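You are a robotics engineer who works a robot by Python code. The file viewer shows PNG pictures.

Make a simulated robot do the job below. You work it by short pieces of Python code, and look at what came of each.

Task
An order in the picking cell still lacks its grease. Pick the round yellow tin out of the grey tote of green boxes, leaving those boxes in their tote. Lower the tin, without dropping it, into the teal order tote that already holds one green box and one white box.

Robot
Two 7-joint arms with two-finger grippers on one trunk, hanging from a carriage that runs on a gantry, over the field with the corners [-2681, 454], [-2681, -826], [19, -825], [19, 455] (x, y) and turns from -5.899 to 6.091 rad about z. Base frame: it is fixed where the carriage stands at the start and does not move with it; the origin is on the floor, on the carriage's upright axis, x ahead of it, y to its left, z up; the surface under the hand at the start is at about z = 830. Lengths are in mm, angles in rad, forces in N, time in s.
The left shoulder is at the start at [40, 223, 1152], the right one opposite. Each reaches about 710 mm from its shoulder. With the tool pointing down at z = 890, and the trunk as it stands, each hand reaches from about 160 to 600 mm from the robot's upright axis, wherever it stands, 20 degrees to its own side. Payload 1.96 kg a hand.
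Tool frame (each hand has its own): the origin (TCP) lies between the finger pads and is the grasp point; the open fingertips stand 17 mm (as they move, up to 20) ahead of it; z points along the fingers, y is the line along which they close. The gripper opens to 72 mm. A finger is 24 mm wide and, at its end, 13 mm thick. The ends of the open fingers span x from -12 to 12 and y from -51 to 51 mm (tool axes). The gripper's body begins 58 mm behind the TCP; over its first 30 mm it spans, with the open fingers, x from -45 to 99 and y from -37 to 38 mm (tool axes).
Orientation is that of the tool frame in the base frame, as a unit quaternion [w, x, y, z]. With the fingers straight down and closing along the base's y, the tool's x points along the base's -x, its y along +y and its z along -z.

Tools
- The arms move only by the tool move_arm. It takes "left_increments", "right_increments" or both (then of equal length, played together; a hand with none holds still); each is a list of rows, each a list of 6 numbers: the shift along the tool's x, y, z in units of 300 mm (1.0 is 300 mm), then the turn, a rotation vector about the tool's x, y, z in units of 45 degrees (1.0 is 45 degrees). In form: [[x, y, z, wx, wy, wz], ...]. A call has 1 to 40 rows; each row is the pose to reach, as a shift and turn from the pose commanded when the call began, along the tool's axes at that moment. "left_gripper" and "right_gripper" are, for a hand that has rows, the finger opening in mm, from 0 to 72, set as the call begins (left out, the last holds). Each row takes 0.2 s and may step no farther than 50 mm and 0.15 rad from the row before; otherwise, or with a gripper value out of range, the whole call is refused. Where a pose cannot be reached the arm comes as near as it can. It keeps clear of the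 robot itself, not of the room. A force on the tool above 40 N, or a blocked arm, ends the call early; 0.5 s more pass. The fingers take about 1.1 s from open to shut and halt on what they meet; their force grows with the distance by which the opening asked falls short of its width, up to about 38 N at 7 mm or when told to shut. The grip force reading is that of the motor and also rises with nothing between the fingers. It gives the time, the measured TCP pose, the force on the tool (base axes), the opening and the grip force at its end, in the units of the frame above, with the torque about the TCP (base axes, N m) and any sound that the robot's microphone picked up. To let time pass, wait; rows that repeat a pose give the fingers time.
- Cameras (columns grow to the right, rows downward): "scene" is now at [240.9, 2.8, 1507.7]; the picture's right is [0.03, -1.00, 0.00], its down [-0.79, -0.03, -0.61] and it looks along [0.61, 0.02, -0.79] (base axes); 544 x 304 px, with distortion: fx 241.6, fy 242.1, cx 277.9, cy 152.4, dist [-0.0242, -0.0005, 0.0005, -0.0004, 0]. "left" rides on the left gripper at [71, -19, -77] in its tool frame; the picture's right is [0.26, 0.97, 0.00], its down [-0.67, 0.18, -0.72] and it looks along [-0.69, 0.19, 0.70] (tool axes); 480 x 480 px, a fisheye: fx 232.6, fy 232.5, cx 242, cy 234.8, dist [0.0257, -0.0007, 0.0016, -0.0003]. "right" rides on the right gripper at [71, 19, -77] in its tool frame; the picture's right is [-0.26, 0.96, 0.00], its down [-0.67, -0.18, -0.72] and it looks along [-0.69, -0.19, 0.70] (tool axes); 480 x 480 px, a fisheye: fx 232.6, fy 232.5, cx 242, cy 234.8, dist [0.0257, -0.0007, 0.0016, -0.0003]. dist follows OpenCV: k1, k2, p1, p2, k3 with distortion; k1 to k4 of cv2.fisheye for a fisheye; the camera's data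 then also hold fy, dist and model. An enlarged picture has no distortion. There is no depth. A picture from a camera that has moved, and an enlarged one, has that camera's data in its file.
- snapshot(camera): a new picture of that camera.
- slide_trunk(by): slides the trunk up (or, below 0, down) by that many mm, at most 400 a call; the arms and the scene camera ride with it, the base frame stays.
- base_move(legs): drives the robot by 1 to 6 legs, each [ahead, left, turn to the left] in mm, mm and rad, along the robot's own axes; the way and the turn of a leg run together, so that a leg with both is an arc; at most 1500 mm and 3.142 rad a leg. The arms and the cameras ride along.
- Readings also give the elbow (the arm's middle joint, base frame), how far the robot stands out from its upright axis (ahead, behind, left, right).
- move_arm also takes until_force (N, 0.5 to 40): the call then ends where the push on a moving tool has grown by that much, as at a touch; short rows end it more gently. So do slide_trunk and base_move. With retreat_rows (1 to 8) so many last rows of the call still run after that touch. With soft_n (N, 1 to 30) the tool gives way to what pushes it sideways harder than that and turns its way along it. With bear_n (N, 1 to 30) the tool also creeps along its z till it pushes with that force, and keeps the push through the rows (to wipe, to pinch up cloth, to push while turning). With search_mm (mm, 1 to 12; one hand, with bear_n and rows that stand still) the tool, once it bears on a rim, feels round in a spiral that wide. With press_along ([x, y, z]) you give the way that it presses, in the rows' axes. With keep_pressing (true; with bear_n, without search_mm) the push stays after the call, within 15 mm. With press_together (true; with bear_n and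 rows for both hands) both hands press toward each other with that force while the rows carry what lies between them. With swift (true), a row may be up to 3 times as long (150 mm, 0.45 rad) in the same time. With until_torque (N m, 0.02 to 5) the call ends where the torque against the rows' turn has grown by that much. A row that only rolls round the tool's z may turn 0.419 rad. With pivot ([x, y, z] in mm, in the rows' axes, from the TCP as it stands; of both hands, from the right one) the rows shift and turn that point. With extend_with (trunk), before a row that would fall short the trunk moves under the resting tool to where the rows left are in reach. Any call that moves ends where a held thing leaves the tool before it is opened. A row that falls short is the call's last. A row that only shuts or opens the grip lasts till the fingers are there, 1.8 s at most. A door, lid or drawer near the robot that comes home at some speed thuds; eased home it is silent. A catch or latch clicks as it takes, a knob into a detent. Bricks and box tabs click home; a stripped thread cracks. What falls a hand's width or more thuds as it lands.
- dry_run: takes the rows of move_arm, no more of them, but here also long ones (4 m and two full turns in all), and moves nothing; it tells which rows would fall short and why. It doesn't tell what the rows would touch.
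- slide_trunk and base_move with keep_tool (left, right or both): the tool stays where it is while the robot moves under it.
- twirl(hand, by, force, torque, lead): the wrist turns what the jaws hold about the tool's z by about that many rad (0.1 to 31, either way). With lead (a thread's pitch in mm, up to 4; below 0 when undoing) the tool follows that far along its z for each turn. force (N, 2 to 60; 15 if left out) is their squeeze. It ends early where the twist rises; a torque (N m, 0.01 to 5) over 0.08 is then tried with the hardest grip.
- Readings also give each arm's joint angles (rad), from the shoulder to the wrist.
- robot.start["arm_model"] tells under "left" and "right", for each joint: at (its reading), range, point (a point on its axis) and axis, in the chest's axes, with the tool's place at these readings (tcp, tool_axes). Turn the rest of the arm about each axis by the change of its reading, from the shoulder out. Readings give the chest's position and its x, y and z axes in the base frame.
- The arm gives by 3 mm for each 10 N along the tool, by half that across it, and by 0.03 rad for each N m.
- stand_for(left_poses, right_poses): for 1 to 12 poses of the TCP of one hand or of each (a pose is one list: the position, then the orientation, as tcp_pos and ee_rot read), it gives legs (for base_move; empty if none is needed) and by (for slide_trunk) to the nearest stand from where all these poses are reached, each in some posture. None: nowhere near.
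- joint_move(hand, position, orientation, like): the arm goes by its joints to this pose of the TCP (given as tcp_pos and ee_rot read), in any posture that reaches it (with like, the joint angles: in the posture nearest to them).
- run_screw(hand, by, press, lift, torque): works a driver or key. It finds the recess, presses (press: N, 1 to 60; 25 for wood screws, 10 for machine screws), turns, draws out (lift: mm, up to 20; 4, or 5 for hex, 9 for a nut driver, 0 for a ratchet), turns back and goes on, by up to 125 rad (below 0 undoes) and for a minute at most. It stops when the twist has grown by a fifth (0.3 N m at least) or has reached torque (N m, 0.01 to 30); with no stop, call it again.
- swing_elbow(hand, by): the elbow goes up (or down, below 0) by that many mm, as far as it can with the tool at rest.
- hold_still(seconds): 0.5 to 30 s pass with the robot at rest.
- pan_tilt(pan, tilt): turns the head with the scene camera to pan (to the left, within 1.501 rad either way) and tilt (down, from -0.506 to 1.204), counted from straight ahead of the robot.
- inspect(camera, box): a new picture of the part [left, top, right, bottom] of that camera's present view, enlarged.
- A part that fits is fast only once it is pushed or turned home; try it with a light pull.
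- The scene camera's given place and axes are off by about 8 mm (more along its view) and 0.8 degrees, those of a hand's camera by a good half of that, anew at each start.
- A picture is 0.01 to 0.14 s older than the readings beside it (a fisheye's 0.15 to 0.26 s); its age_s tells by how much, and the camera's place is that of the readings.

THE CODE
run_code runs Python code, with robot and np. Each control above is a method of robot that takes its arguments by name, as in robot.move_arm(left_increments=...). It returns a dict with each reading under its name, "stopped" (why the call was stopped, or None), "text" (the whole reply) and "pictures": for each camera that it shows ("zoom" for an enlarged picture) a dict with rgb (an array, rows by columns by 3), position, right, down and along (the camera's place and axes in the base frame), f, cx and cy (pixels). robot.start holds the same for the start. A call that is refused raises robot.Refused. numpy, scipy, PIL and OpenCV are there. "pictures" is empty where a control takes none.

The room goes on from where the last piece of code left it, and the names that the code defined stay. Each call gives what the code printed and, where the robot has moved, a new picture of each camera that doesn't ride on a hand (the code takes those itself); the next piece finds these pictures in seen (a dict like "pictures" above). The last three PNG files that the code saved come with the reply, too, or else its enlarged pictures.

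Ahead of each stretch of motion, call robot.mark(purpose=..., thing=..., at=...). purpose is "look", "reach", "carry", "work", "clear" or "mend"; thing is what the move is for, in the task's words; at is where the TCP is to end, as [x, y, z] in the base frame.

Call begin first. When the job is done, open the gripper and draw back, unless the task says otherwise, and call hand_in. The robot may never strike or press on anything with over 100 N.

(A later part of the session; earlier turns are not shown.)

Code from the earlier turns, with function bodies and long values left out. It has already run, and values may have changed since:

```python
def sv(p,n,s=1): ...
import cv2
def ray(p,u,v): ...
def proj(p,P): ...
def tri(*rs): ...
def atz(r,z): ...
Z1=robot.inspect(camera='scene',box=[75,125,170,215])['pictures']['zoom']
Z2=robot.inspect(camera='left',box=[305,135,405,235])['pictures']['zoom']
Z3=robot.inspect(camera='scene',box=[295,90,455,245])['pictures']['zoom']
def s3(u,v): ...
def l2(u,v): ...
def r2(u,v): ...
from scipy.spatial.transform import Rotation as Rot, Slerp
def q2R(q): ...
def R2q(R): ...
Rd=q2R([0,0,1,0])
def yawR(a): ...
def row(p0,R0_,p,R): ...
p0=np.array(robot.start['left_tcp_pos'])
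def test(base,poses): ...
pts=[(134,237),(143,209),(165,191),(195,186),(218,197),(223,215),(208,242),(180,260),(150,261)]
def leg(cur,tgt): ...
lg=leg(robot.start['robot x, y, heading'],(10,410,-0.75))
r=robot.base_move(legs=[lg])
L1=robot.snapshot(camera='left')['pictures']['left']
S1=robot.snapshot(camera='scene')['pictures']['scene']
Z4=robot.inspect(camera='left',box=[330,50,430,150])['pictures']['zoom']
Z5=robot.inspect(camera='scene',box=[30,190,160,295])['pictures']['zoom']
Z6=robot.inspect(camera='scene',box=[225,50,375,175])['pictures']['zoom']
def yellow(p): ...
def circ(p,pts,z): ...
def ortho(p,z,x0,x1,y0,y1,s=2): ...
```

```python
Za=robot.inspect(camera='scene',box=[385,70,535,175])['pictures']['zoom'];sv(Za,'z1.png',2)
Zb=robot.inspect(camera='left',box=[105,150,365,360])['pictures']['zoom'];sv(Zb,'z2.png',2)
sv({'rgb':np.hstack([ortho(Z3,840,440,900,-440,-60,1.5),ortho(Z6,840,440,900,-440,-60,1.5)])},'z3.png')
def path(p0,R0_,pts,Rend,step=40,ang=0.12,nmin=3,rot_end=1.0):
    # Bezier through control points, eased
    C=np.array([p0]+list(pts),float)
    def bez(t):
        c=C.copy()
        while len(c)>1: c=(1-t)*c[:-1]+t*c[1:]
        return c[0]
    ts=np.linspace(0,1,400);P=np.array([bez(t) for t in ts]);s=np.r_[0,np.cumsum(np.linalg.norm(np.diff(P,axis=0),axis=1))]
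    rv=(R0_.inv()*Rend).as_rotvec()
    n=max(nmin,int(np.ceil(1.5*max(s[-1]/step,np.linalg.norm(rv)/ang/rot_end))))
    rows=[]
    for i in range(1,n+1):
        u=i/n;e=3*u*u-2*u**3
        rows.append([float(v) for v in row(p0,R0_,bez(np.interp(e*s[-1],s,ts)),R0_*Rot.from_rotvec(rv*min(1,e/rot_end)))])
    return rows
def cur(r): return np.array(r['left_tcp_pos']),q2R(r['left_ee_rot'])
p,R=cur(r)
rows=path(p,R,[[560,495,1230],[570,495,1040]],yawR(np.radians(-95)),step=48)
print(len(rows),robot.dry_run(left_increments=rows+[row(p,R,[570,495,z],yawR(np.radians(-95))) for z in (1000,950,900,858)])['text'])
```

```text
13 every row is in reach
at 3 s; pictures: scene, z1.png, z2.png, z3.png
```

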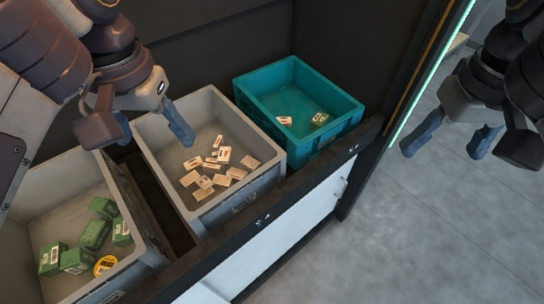

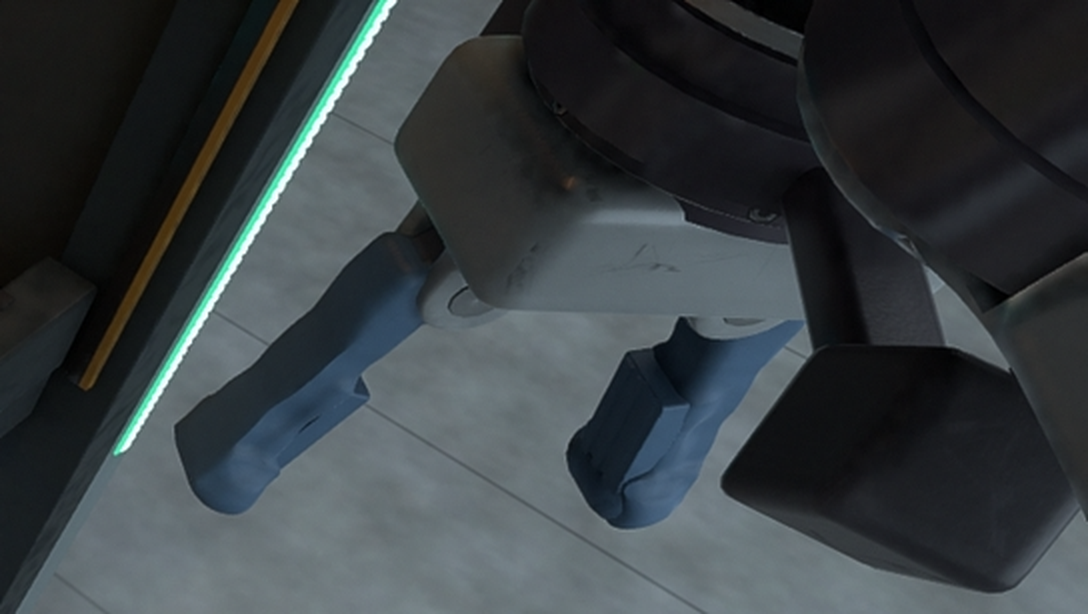

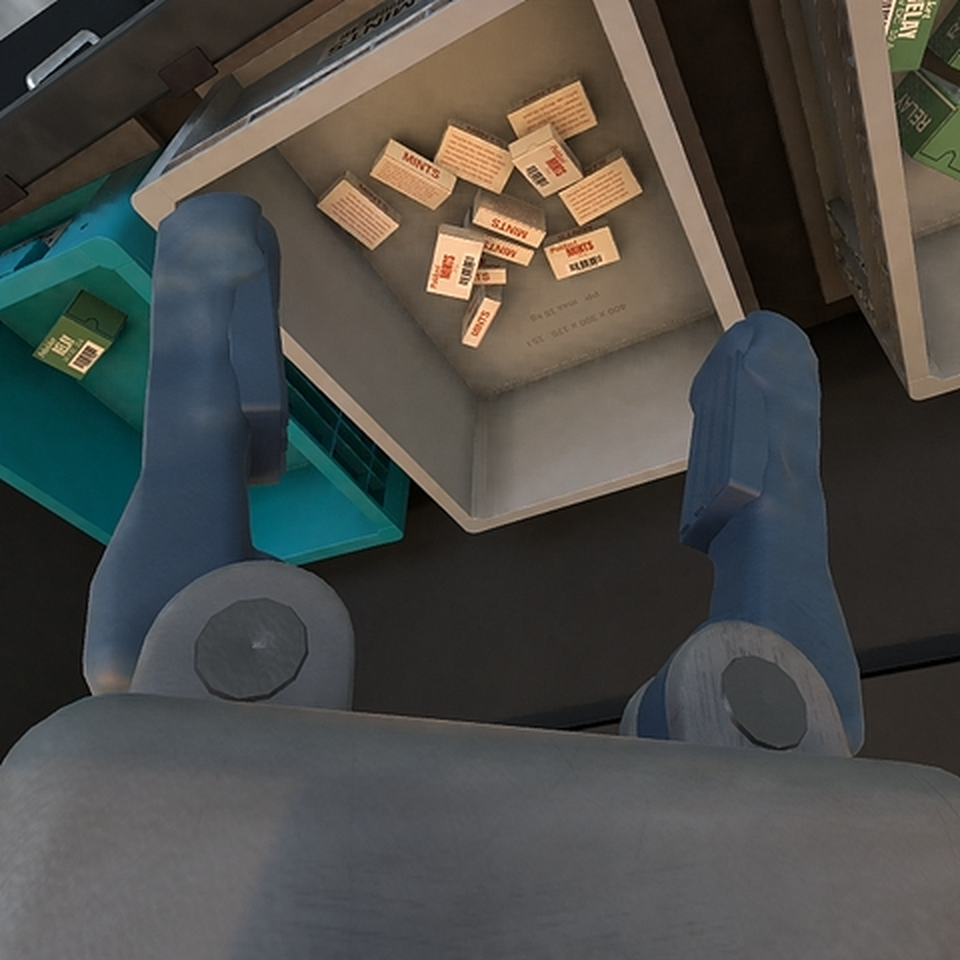

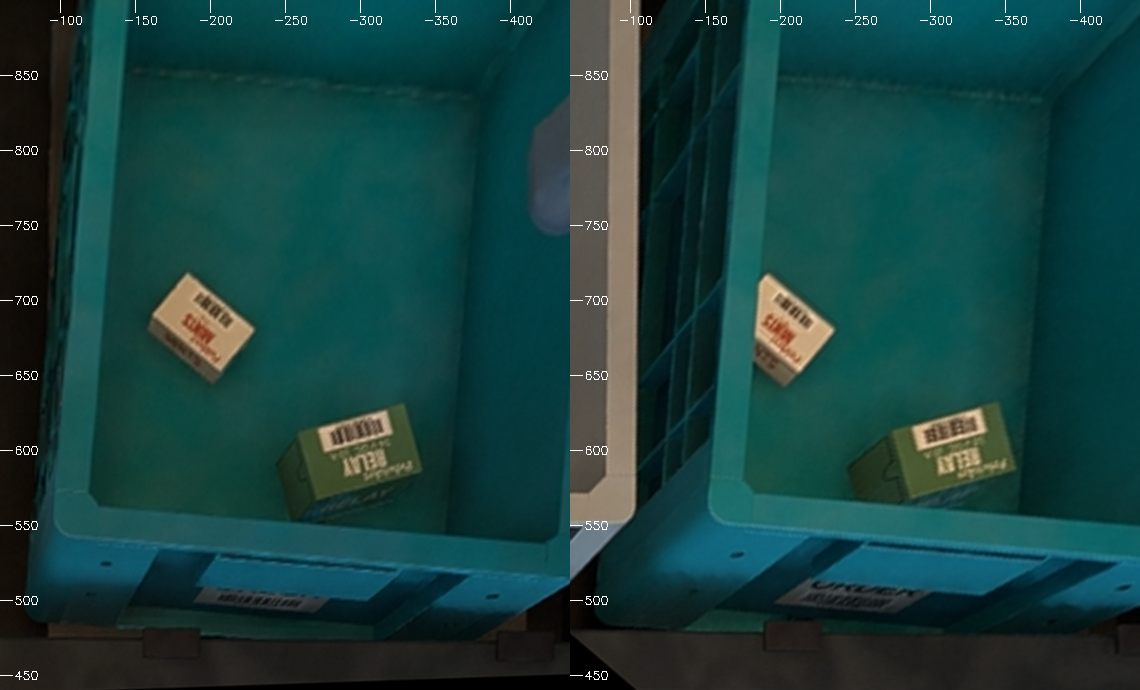

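```python
Rg=yawR(np.radians(-95))
rows=path(p,R,[[565,495,1250],[570,495,975]],Rg,step=48)
robot.mark(purpose='reach',thing='round yellow tin',at=[570,495,858])
r=robot.move_arm(left_increments=rows,left_gripper=72);print(r['text'])
L2=robot.snapshot(camera='left')['pictures']['left'];sv(L2,'l2.png',2)
u,v=proj(L2,[570,495,860])[0];print(u,v)
Z7=robot.inspect(camera='left',box=[int(u-90),int(v-90),int(u+90),int(v+90)])['pictures']['zoom'];sv(Z7,'z1.png',2)
for z in (850,855,860,865,870):
    print(z,[circ(p_,yellow(p_),z) for p_ in (Z2,Z4,Z7)])
```

```text
time: 6.2
left_tcp_pos: [572.3, 493.9, 977.1]
left_ee_rot: [0.0, 0.737, 0.675, -0.001]
left_contact_force: [0.2, 0.2, -0.7]
left_ft_torque: [0.01, -0.01, 0.0]
left_width: 72.1
left_finger_force: 0.1
left_joint angles: [2.395, 0.166, -0.771, 1.73, -0.52, -0.675, -1.271]
left_elbow: [372.2, 467.0, 1325.0]
right_tcp_pos: [197.9, -27.8, 1289.7]
right_ee_rot: [0.0, 0.364, 0.931, -0.001]
right_contact_force: [0.9, 0.1, 0.6]
right_ft_torque: [0.02, 0.0, -0.02]
right_width: 71.9
right_finger_force: 0.0
right_joint angles: [2.697, -0.098, 0.021, 0.901, 0.347, -1.806, -0.276]
right_elbow: [4.5, 147.2, 1377.1]
left joints allow a turn about the tool's z of: [2.094, -5.061]
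trunk travel left (down, up): [-475.0, 365.0]
robot x, y, heading: [12.6, 413.1, -0.741]
stands out: [479.0, 94.0, 508.0, 278.0]
chest position: [12.4, 411.9, 1152.1]
chest axes: [[0.7368, -0.6761, 0.0], [0.6761, 0.7368, 0.0], [0.0, 0.0, 1.0]]
head pan, tilt: [0.035, 0.918]
239.8975679835411 131.215257063451
850 [(array([576.5, 503.2]), np.float64(58.5), np.float64(0.25)), (array([572.7, 501.2]), np.float64(57.8), np.float64(0.21)), (array([568.9, 485. ]), np.float64(61.7), np.float64(0.06))]
855 [(array([574.5, 499.8]), np.float64(58.0), np.float64(0.24)), (array([570.9, 499. ]), np.float64(57.2), np.float64(0.21)), (array([568.6, 487. ]), np.float64(60.2), np.float64(0.06))]
860 [(array([572.5, 496.4]), np.float64(57.4), np.float64(0.24)), (array([569.1, 496.8]), np.float64(56.7), np.float64(0.2)), (array([568.4, 489. ]), np.float64(58.7), np.float64(0.06))]
865 [(array([570.5, 493. ]), np.float64(56.8), np.float64(0.24)), (array([567.3, 494.5]), np.float64(56.1), np.float64(0.21)), (array([568.2, 491. ]), np.float64(57.1), np.float64(0.05))]
870 [(array([568.4, 489.6]), np.float64(56.3), np.float64(0.23)), (array([565.5, 492.3]), np.float64(55.6), np.float64(0.21)), (array([567.9, 493. ]), np.float64(55.6), np.float64(0.07))]
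at 6 s; pictures: scene, l2.png, z1.png
```

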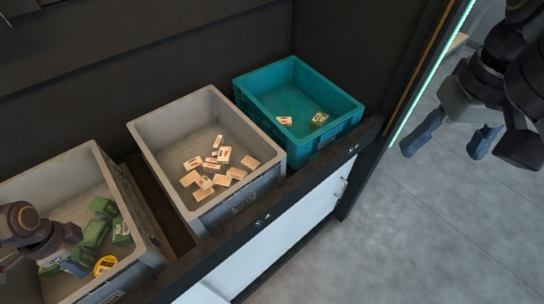

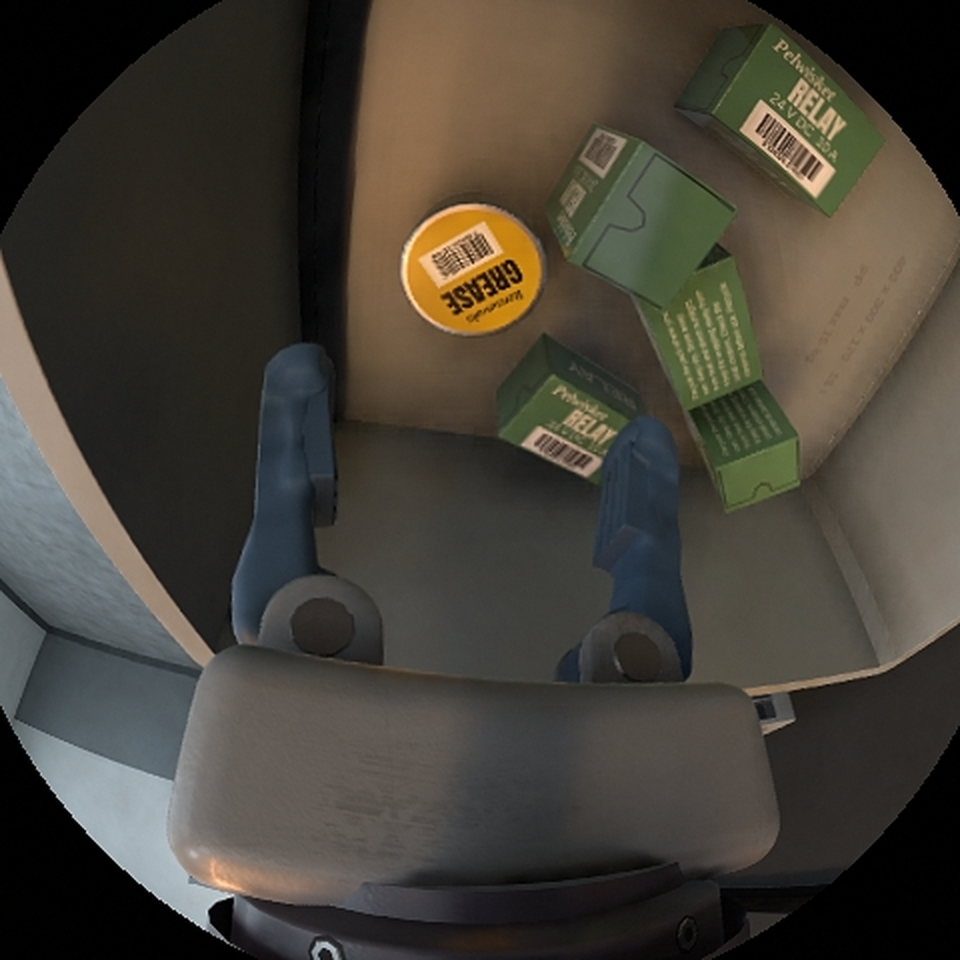

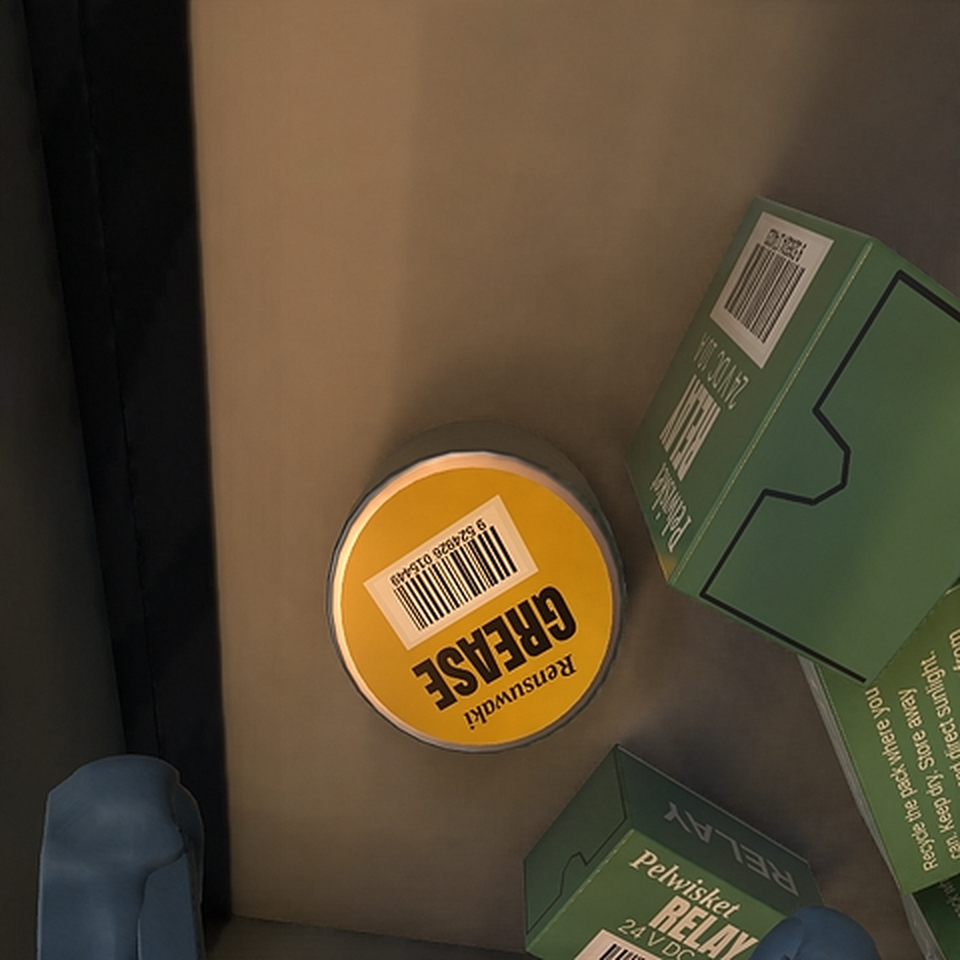

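```python
def rr(p,u,v): return ray(p,(u+.5)/2-.5,(v+.5)/2-.5)
print('stand top near-right',tri(rr(Z7,669,586),rr(Z4,437,604)),tri(rr(Z7,669,586),rr(Z5,465,440)))
print('stand top near-left',tri(rr(Z7,870,236),rr(Z4,574,573)))
print('stand bot near-left',tri(rr(Z7,759,198),rr(Z4,455,547)),tri(rr(Z7,759,198),rr(Z5,457,490)))
print('stand bot near-right',tri(rr(Z7,626,461),rr(Z4,352,577)))
print('right box top',tri(rr(Z7,632,827),rr(Z4,220,719)),'bot',tri(rr(Z7,617,743),rr(Z4,181,696)))
print('left box top',tri(rr(L2,770,25),rr(Z4,691,590)),'bot',tri(rr(L2,728,28),rr(Z4,622,574)))
def foot(im,c,R,x1,y1,s,rects):
    for (a0,a1,b0,b1) in rects:
        P=np.array(c)+R.apply([[a0,b0,0],[a1,b0,0],[a1,b1,0],[a0,b1,0]])
        cv2.polylines(im,[np.c_[(y1-P[:,1])*s,(x1-P[:,0])*s].astype('int32')],True,(255,60,60),1)
    return im
ims=[foot(ortho(L2,z,480,680,400,620,2.5),[568,492,0],Rg,680,620,2.5,[(-12,12,36,51),(-12,12,-51,-36),(-45,99,-37,38)]) for z in (843,868,912)]
sv({'rgb':np.hstack(ims)},'z3.png')
# finger midline check in the hand camera
p,R=cur(r)
for nm,q in (('pivL',(251,648)),('pivR',(764,702)),('padL',(284,405)),('padR',(729,483))):
    o,d=rr(Zb,*q); p1=np.array([451.8,240.6,1284.5]);R1=q2R([0,.363,.932,0])
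    o=R1.inv().apply(o-p1);d=R1.inv().apply(d)
    print(nm,[(o+d*(x-o[0])/d[0]).round(1) for x in (9,12,16)])
```

```text
stand top near-right (array([593. , 520.2, 911. ]), [1.4, 1.4]) (array([592.3, 519.9, 904.3]), [4.1, 4.1])
stand top near-left (array([604.5, 563.4, 911.8]), [0.9, 0.9])
stand bot near-left (array([605.5, 563.4, 841. ]), [1.1, 1.1]) (array([609.9, 561.1, 836.7]), [2.9, 2.9])
stand bot near-right (array([592.9, 521.7, 849.7]), [0.4, 0.4])
right box top (array([609.2, 458.1, 881.5]), [0.6, 0.6]) bot (array([609.3, 457.8, 842.5]), [0.8, 0.8])
left box top (array([643.5, 620.6, 887.4]), [0.9, 0.9]) bot (array([646.7, 624.1, 845.5]), [1.5, 1.5])
pivL [array([  9. , -26.1, -51.7]), array([ 12. , -25.7, -53. ]), array([ 16. , -25.3, -54.6])]
pivR [array([  9. ,  22.4, -51.5]), array([ 12. ,  20.4, -52.8]), array([ 16. ,  17.6, -54.5])]
padL [array([  9. , -29.4, -24.2]), array([ 12. , -29. , -26.8]), array([ 16. , -28.3, -30.3])]
padR [array([  9. ,  25.2, -24.3]), array([ 12. ,  23. , -26.9]), array([ 16. ,  20.1, -30.4])]
at 6 s; pictures: z3.png
```

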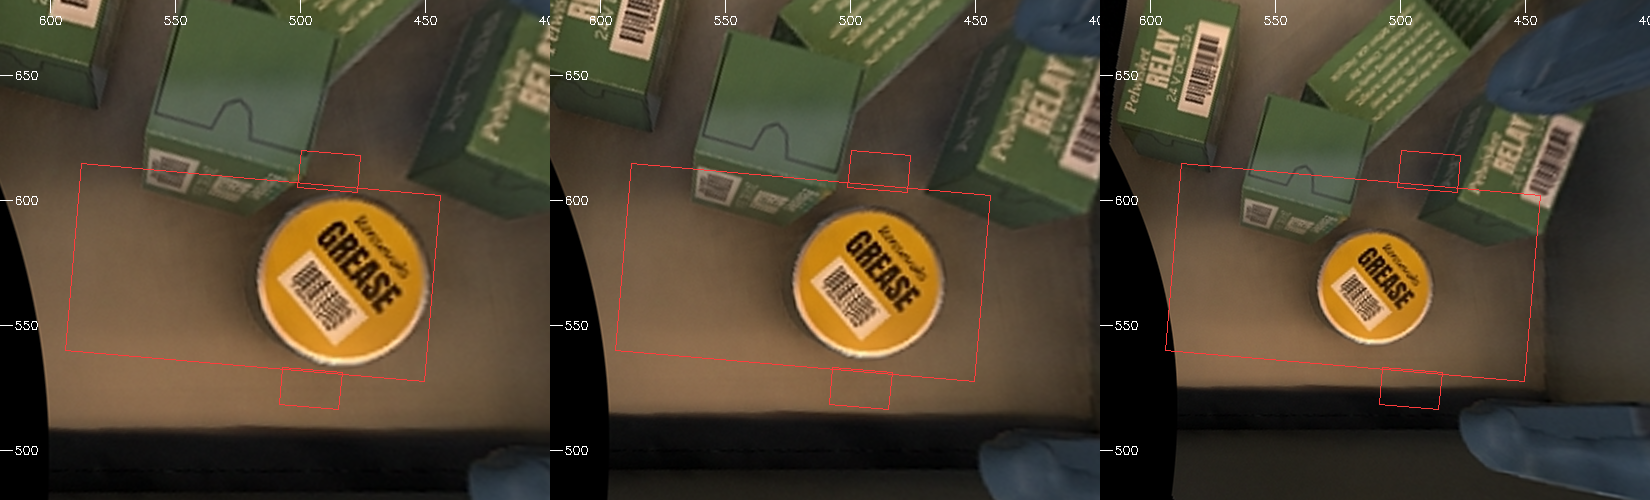

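```python
p,R=cur(r)
robot.mark(purpose='reach',thing='round yellow tin',at=[570.5,493,866])
r=robot.move_arm(left_increments=path(p,R,[[570.5,493,896]],Rg,step=35));print(r['text'])
L3=robot.snapshot(camera='left')['pictures']['left'];sv(L3,'l2.png',2)
Z8=robot.inspect(camera='left',box=[115,70,355,310])['pictures']['zoom'];sv(Z8,'z1.png',2)
for z in (862,865,868,871):
    print(z,[circ(p_,yellow(p_),z) for p_ in (Z7,Z8)])
```

```text
time: 7.6
left_tcp_pos: [570.3, 492.3, 894.7]
left_ee_rot: [0.0, 0.737, 0.675, -0.001]
left_contact_force: [0.5, -0.6, -0.2]
left_ft_torque: [-0.04, 0.0, 0.0]
left_width: 72.1
left_finger_force: 0.0
left_joint angles: [2.178, 0.239, -0.677, 1.689, -0.483, -0.485, -1.269]
left_elbow: [404.9, 457.9, 1277.2]
right_tcp_pos: [198.0, -27.7, 1289.7]
right_ee_rot: [0.0, 0.364, 0.931, -0.001]
right_contact_force: [0.4, 1.2, 0.4]
right_ft_torque: [0.01, 0.01, 0.01]
right_width: 71.9
right_finger_force: 0.0
right_joint angles: [2.697, -0.098, 0.021, 0.901, 0.347, -1.806, -0.276]
right_elbow: [4.5, 147.2, 1377.1]
left joints allow a turn about the tool's z of: [2.094, -5.061]
trunk travel left (down, up): [-475.0, 365.0]
robot x, y, heading: [12.6, 413.1, -0.741]
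stands out: [479.0, 94.0, 506.0, 278.0]
chest position: [12.5, 411.9, 1152.1]
chest axes: [[0.7368, -0.6761, 0.0], [0.6761, 0.7368, 0.0], [0.0, 0.0, 1.0]]
head pan, tilt: [0.035, 0.918]
862 [(array([568.3, 489.8]), np.float64(58.1), np.float64(0.06)), (array([568.4, 487.2]), np.float64(59.8), np.float64(0.13))]
865 [(array([568.2, 491. ]), np.float64(57.1), np.float64(0.05)), (array([568.1, 489.3]), np.float64(58.2), np.float64(0.13))]
868 [(array([568. , 492.2]), np.float64(56.2), np.float64(0.05)), (array([567.8, 491.4]), np.float64(56.6), np.float64(0.12))]
871 [(array([567.9, 493.4]), np.float64(55.3), np.float64(0.05)), (array([567.5, 493.5]), np.float64(54.9), np.float64(0.12))]
at 8 s; pictures: scene, l2.png, z1.png
```

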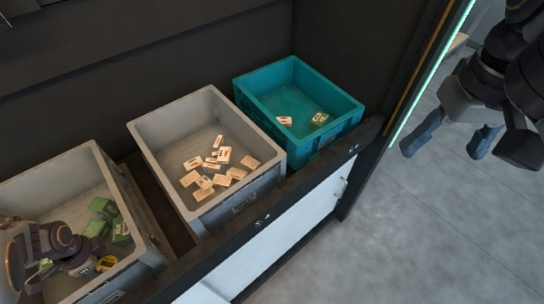

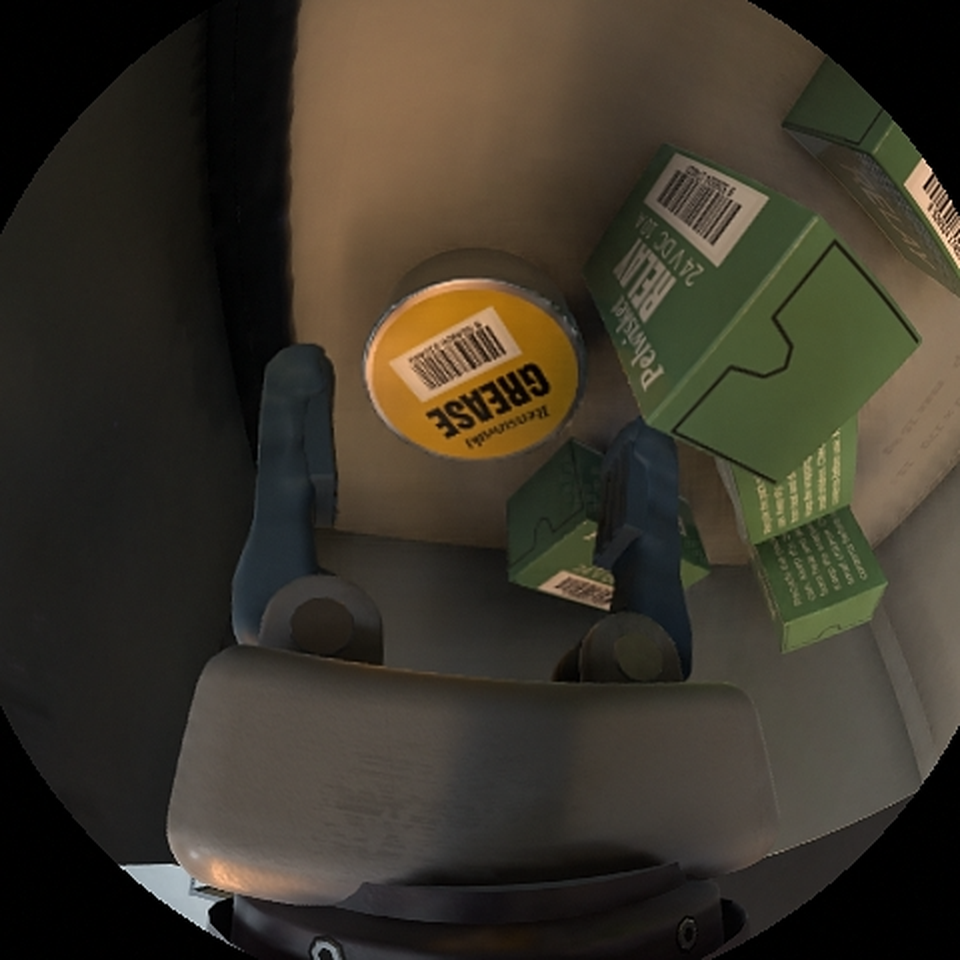

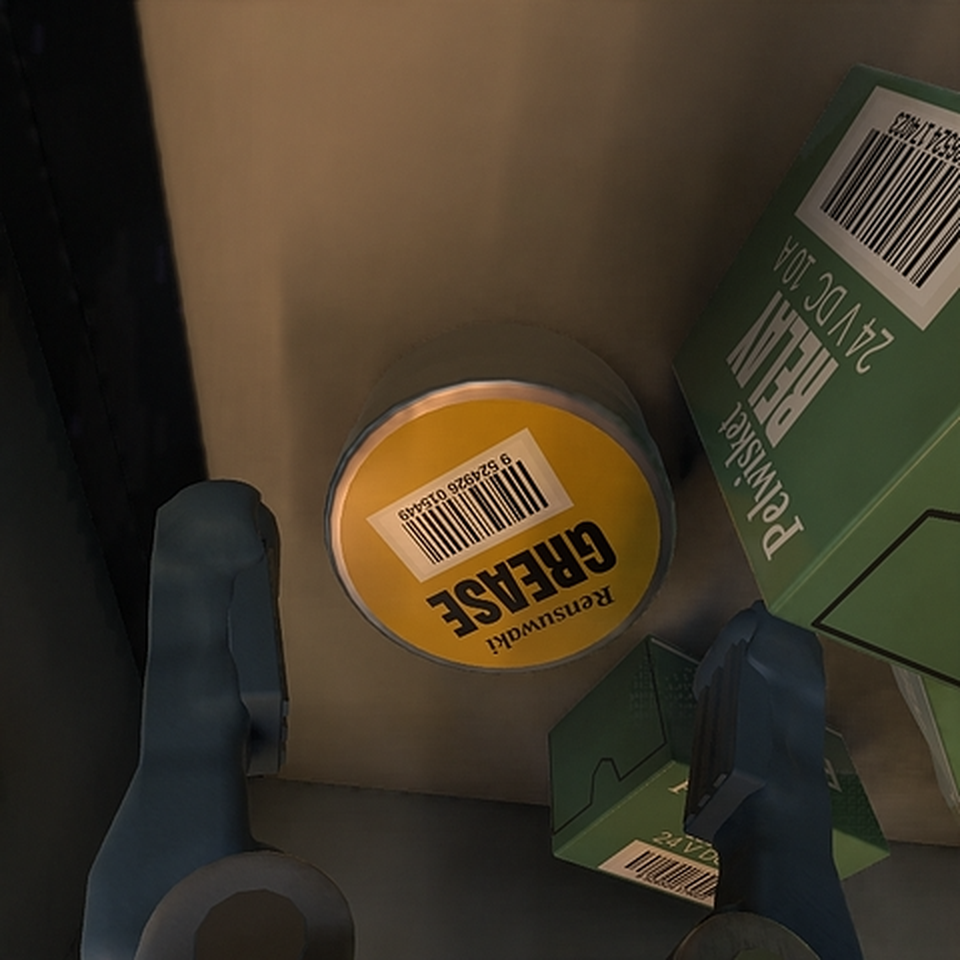

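```python
p,R=cur(r)
r=robot.move_arm(left_increments=path(p,R,[[570.4,492.6,866.5]],R,step=12),until_force=6);print(r['stopped'],r['left_tcp_pos'],r['left_contact_force'])
if not r['stopped']:
    r=robot.move_arm(left_increments=[[0]*6],left_gripper=50);print(r['text'])
L4=robot.snapshot(camera='left')['pictures']['left'];sv(L4,'l2.png',2)
```

```text
None [568.7, 493.7, 867.1] [0.1, -0.1, 0.3]
time: 10.3
left_tcp_pos: [568.6, 493.8, 866.9]
left_ee_rot: [0.0, 0.738, 0.674, 0.002]
left_contact_force: [-0.3, -0.1, -0.9]
left_mean force: [-0.28, -0.05, -0.08]
left_ft_torque: [0.02, -0.02, 0.02]
left_width: 62.4
left_finger_force: 37.8
left_joint angles: [2.094, 0.262, -0.642, 1.662, -0.468, -0.424, -1.265]
left_elbow: [415.0, 457.2, 1255.1]
right_tcp_pos: [197.9, -27.8, 1289.7]
right_ee_rot: [0.0, 0.364, 0.931, -0.001]
right_contact_force: [0.0, 0.1, 0.4]
right_mean force: [0.1, 0.04, 0.05]
right_ft_torque: [-0.02, -0.02, 0.01]
right_width: 71.9
right_finger_force: 0.0
right_joint angles: [2.697, -0.098, 0.021, 0.901, 0.347, -1.806, -0.276]
right_elbow: [4.5, 147.2, 1377.1]
left joints allow a turn about the tool's z of: [2.094, -5.061]
trunk travel left (down, up): [-475.0, 365.0]
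robot x, y, heading: [12.6, 413.1, -0.741]
stands out: [479.0, 94.0, 506.0, 278.0]
chest position: [12.4, 411.9, 1152.1]
chest axes: [[0.7368, -0.6761, 0.0], [0.6761, 0.7368, 0.0], [0.0, 0.0, 1.0]]
head pan, tilt: [0.035, 0.918]
at 10 s; pictures: scene, l2.png
```

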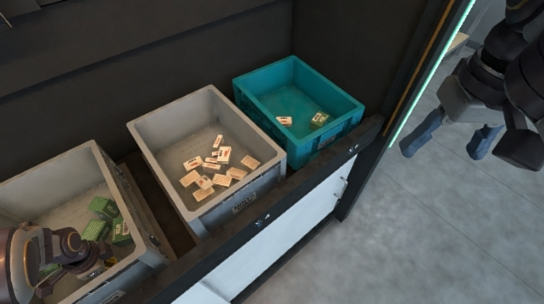

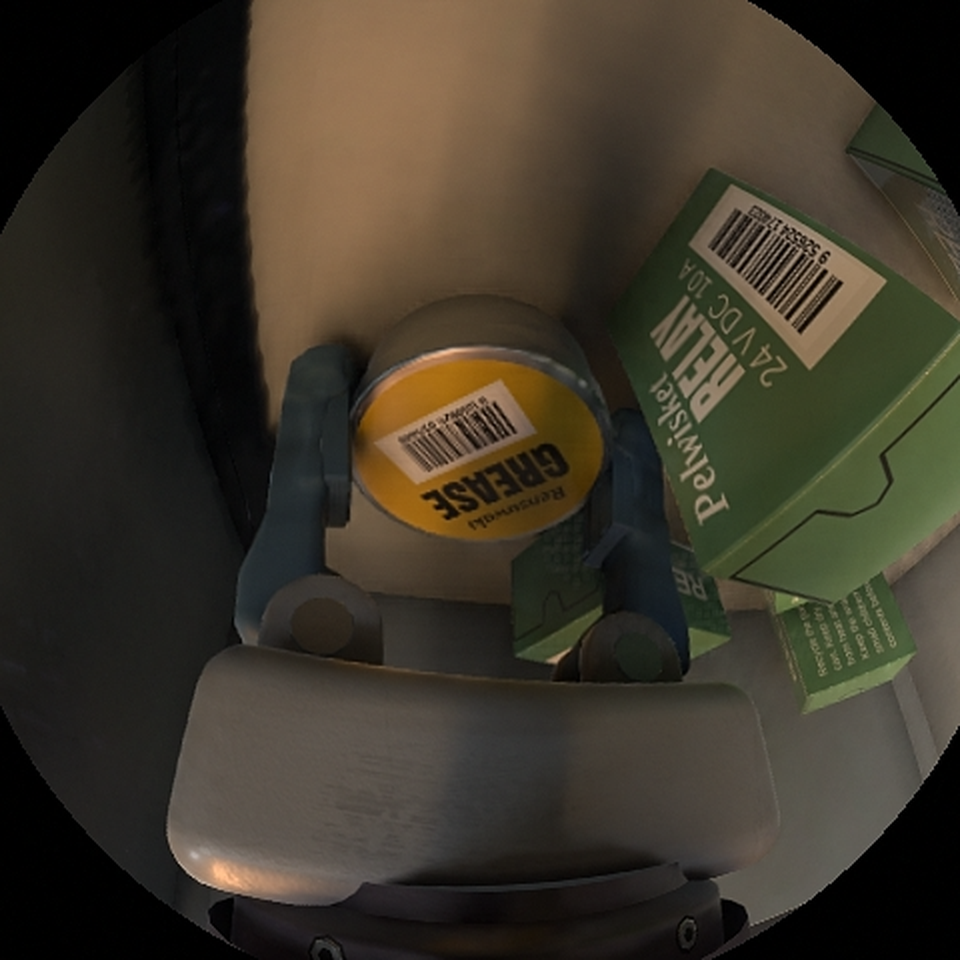

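```python
p,R=cur(r)
rows=path(p,R,[[564,493,1030],[580,493,1100],[688,493,1090]],R,step=42)
d=robot.dry_run(left_increments=rows+[row(p,R,[690,493,z],R) for z in (1000,930,880,855)])['text'];print(len(rows),d)
if d.startswith('every'):
    robot.mark(purpose='carry',thing='round yellow tin',at=[690,-288,867])
    r=robot.move_arm(left_increments=rows);print(r['text'])
L5=robot.snapshot(camera='left')['pictures']['left'];sv(L5,'l2.png',2)
R5=robot.snapshot(camera='right')['pictures']['right'];sv(R5,'r2.png',2)
```

```text
11 every row is in reach
time: 13.1
left_tcp_pos: [688.8, 494.6, 1089.0]
left_ee_rot: [0.001, 0.738, 0.674, 0.001]
left_contact_force: [-0.3, -0.4, -2.0]
left_ft_torque: [-0.02, 0.01, 0.0]
left_width: 62.4
left_finger_force: 38.0
left_joint angles: [2.286, 0.531, -0.508, 0.754, -0.457, -1.401, -1.178]
left_elbow: [423.4, 534.3, 1275.8]
right_tcp_pos: [197.9, -27.8, 1289.7]
right_ee_rot: [0.0, 0.364, 0.931, -0.001]
right_contact_force: [1.3, 0.2, -0.6]
right_ft_torque: [0.01, 0.02, 0.0]
right_width: 71.9
right_finger_force: 0.0
right_joint angles: [2.697, -0.098, 0.021, 0.901, 0.347, -1.805, -0.276]
right_elbow: [4.5, 147.2, 1377.1]
left joints allow a turn about the tool's z of: [2.269, -5.411]
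trunk travel left (down, up): [-475.0, 365.0]
robot x, y, heading: [12.6, 413.1, -0.741]
stands out: [487.0, 94.0, 587.0, 278.0]
chest position: [12.4, 411.9, 1152.1]
chest axes: [[0.7368, -0.6761, -0.0001], [0.6761, 0.7368, -0.0001], [0.0001, 0.0, 1.0]]
head pan, tilt: [0.035, 0.918]
at 13 s; pictures: scene, l2.png, r2.png
```

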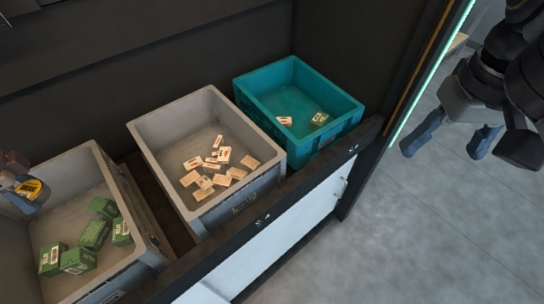

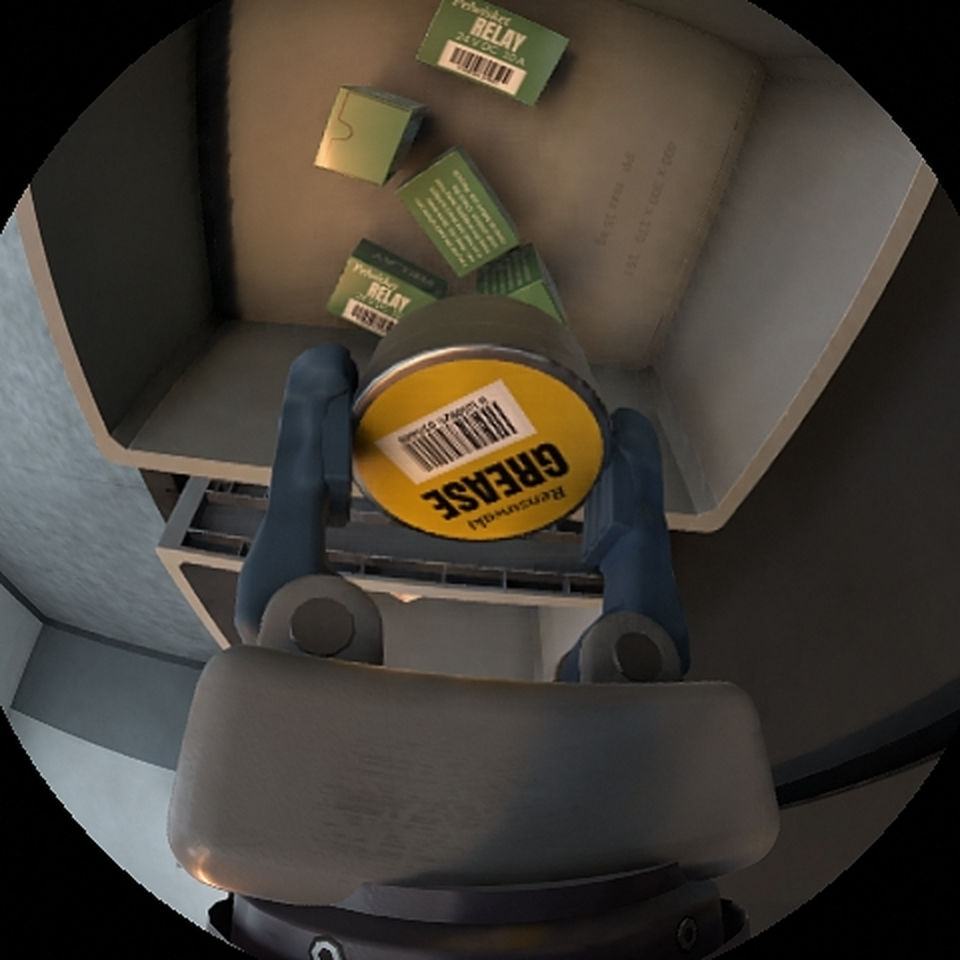

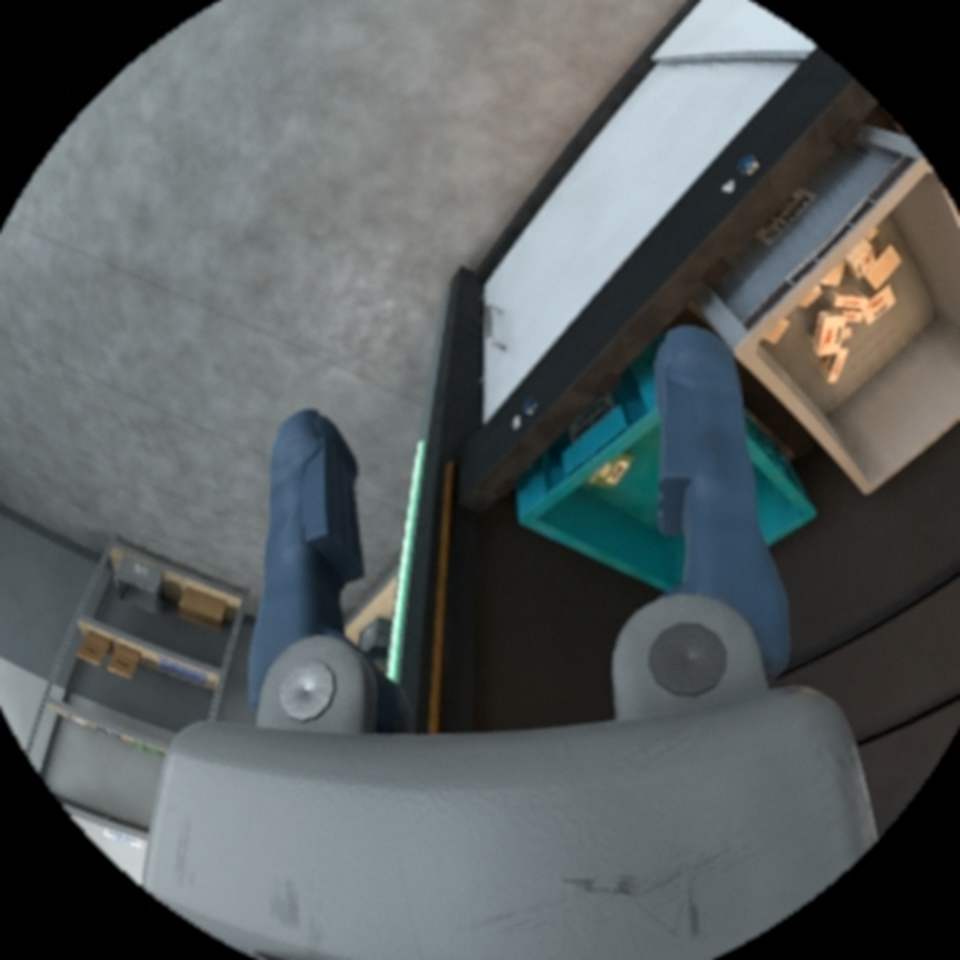

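```python
b=r['robot x, y, heading']
robot.mark(purpose='carry',thing='round yellow tin',at=[690,-286,867])
r=robot.base_move(legs=[leg(b,(b[0]-1,b[1]-779,b[2]))]);print(r['text'])
L6=robot.snapshot(camera='left')['pictures']['left'];sv(L6,'l2.png',2)
p,R=cur(r)
ims=[foot(ortho(L6,z,440,900,-430,-60,1.5),[690,-286,0],R,900,-60,1.5,[(-12,12,36,51),(-12,12,-51,-36),(-45,99,-37,38)]) for z in (843,978)]
sv({'rgb':np.hstack(ims)},'z3.png')
```

```text
time: 17.5
left_tcp_pos: [676.8, -279.9, 1088.7]
left_ee_rot: [0.001, 0.741, 0.671, 0.002]
left_contact_force: [0.3, -0.2, -0.2]
left_ft_torque: [-0.01, 0.0, 0.0]
left_width: 62.4
left_finger_force: 37.8
left_joint angles: [2.288, 0.529, -0.51, 0.757, -0.459, -1.4, -1.176]
left_elbow: [407.5, -241.5, 1276.7]
right_tcp_pos: [180.0, -796.9, 1288.9]
right_ee_rot: [0.0, 0.367, 0.93, 0.0]
right_contact_force: [-0.4, 0.5, 0.4]
right_ft_torque: [0.0, 0.03, 0.0]
right_width: 71.9
right_finger_force: 0.1
right_joint angles: [2.697, -0.098, 0.021, 0.901, 0.347, -1.806, -0.276]
right_elbow: [-7.8, -620.6, 1371.2]
trunk travel left (down, up): [-475.0, 365.0]
robot x, y, heading: [-2.2, -351.8, -0.747]
stands out: [487.0, 94.0, 587.0, 279.0]
chest position: [-0.6, -356.0, 1152.4]
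chest axes: [[0.7298, -0.6837, 0.0001], [0.6837, 0.7298, -0.0002], [0.0001, 0.0002, 1.0]]
head pan, tilt: [0.035, 0.918]
at 18 s; pictures: scene, l2.png, z3.png
```

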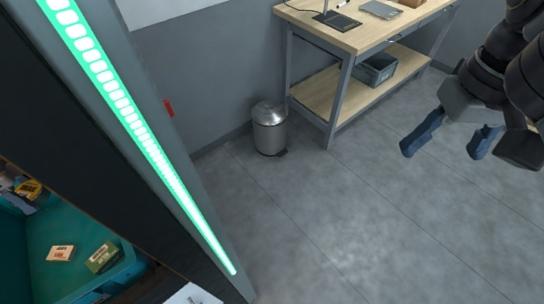

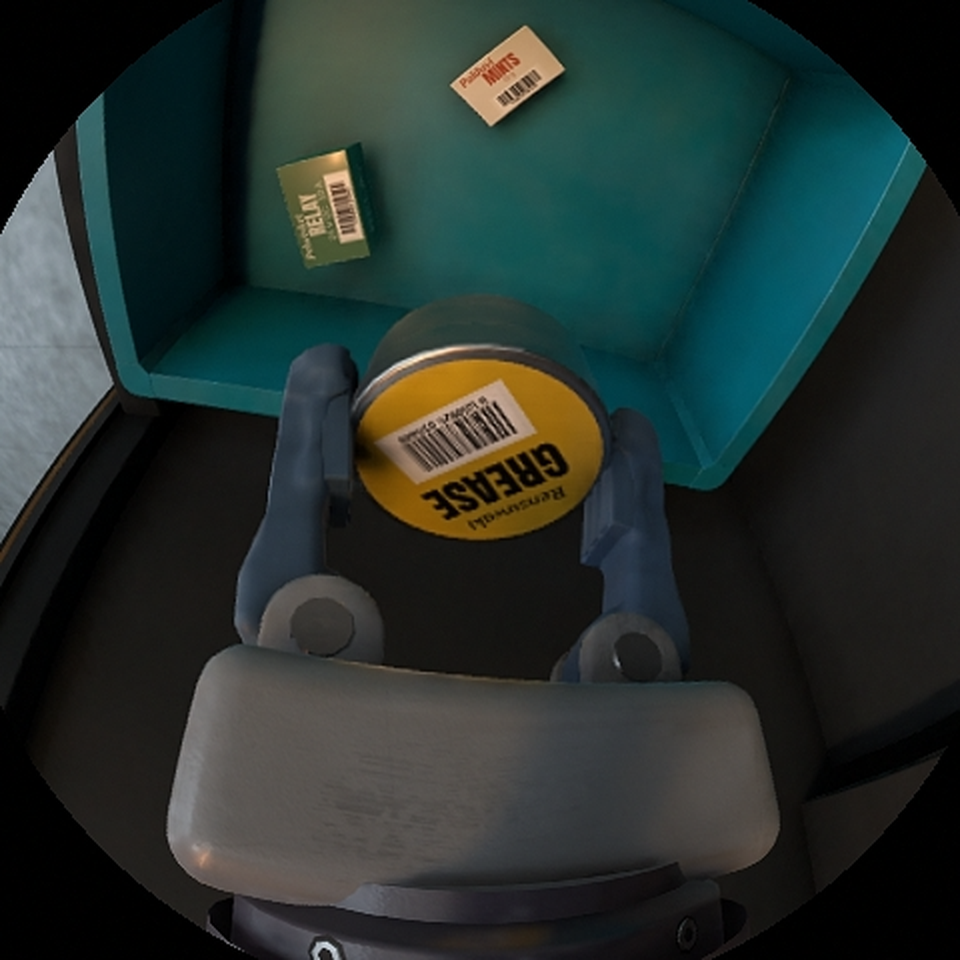

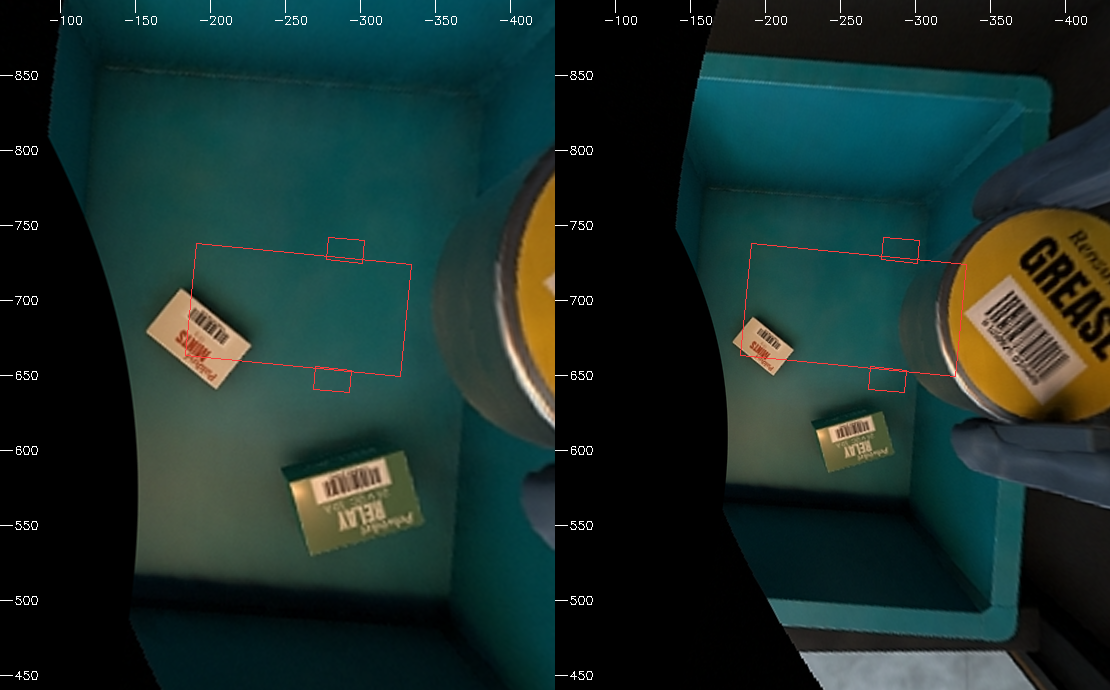

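```python
p,R=cur(r)
rows=path(p,R,[[680,-287,1000],[680,-287,888]],R,step=40)
d=robot.dry_run(left_increments=rows+[row(p,R,[680,-287,z],R) for z in (870,852)])['text'];print(len(rows),d)
if d.startswith('every'):
    robot.mark(purpose='carry',thing='round yellow tin',at=[680,-287,867])
    r=robot.move_arm(left_increments=rows);print(r['stopped'],r['left_tcp_pos'],r['left_contact_force'],r['left_width'],r['left_elbow'])
    if not r['stopped']:
        r=robot.move_arm(left_increments=[[0,0,k*2.5/300,0,0,0] for k in range(1,15)],until_force=3);print(r['text'])
L7=robot.snapshot(camera='left')['pictures']['left'];sv(L7,'l2.png',2)
Zs=robot.inspect(camera='scene',box=[0,170,160,300])['pictures']['zoom'];sv(Zs,'z1.png',2)
```

```text
8 every row is in reach
None [676.0, -286.4, 889.7] [-1.0, -0.1, -1.5] 62.4 [435.4, -258.4, 1182.7]
time: 22.5
left_tcp_pos: [679.1, -286.1, 866.7]
left_ee_rot: [0.001, 0.742, 0.671, 0.003]
left_contact_force: [0.2, -0.8, 0.3]
left_ft_torque: [-0.04, -0.03, 0.02]
left_width: 62.4
left_finger_force: 38.2
left_joint angles: [1.735, 0.585, -0.339, 0.7, -0.435, -0.963, -1.178]
left_elbow: [438.3, -254.1, 1161.7]
right_tcp_pos: [180.0, -797.0, 1288.8]
right_ee_rot: [-0.001, 0.368, 0.93, 0.0]
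right_contact_force: [-0.2, 0.4, -0.4]
right_ft_torque: [0.01, 0.01, 0.0]
right_width: 71.9
right_finger_force: 0.0
right_joint angles: [2.697, -0.098, 0.021, 0.901, 0.347, -1.806, -0.276]
right_elbow: [-7.8, -620.6, 1371.2]
left joints allow a turn about the tool's z of: [2.269, -5.236]
trunk travel left (down, up): [-475.0, 365.0]
robot x, y, heading: [-2.2, -352.0, -0.747]
stands out: [494.0, 94.0, 584.0, 278.0]
chest position: [-0.5, -356.0, 1152.3]
chest axes: [[0.7298, -0.6837, 0.0], [0.6837, 0.7298, 0.0], [0.0, 0.0, 1.0]]
head pan, tilt: [0.035, 0.918]
stopped in row 11 (left hand): the force on the tool changed by as much as was asked; the commanded pose now lies on the row's line, as far along as the tool got
at 23 s; pictures: scene, l2.png, z1.png
```

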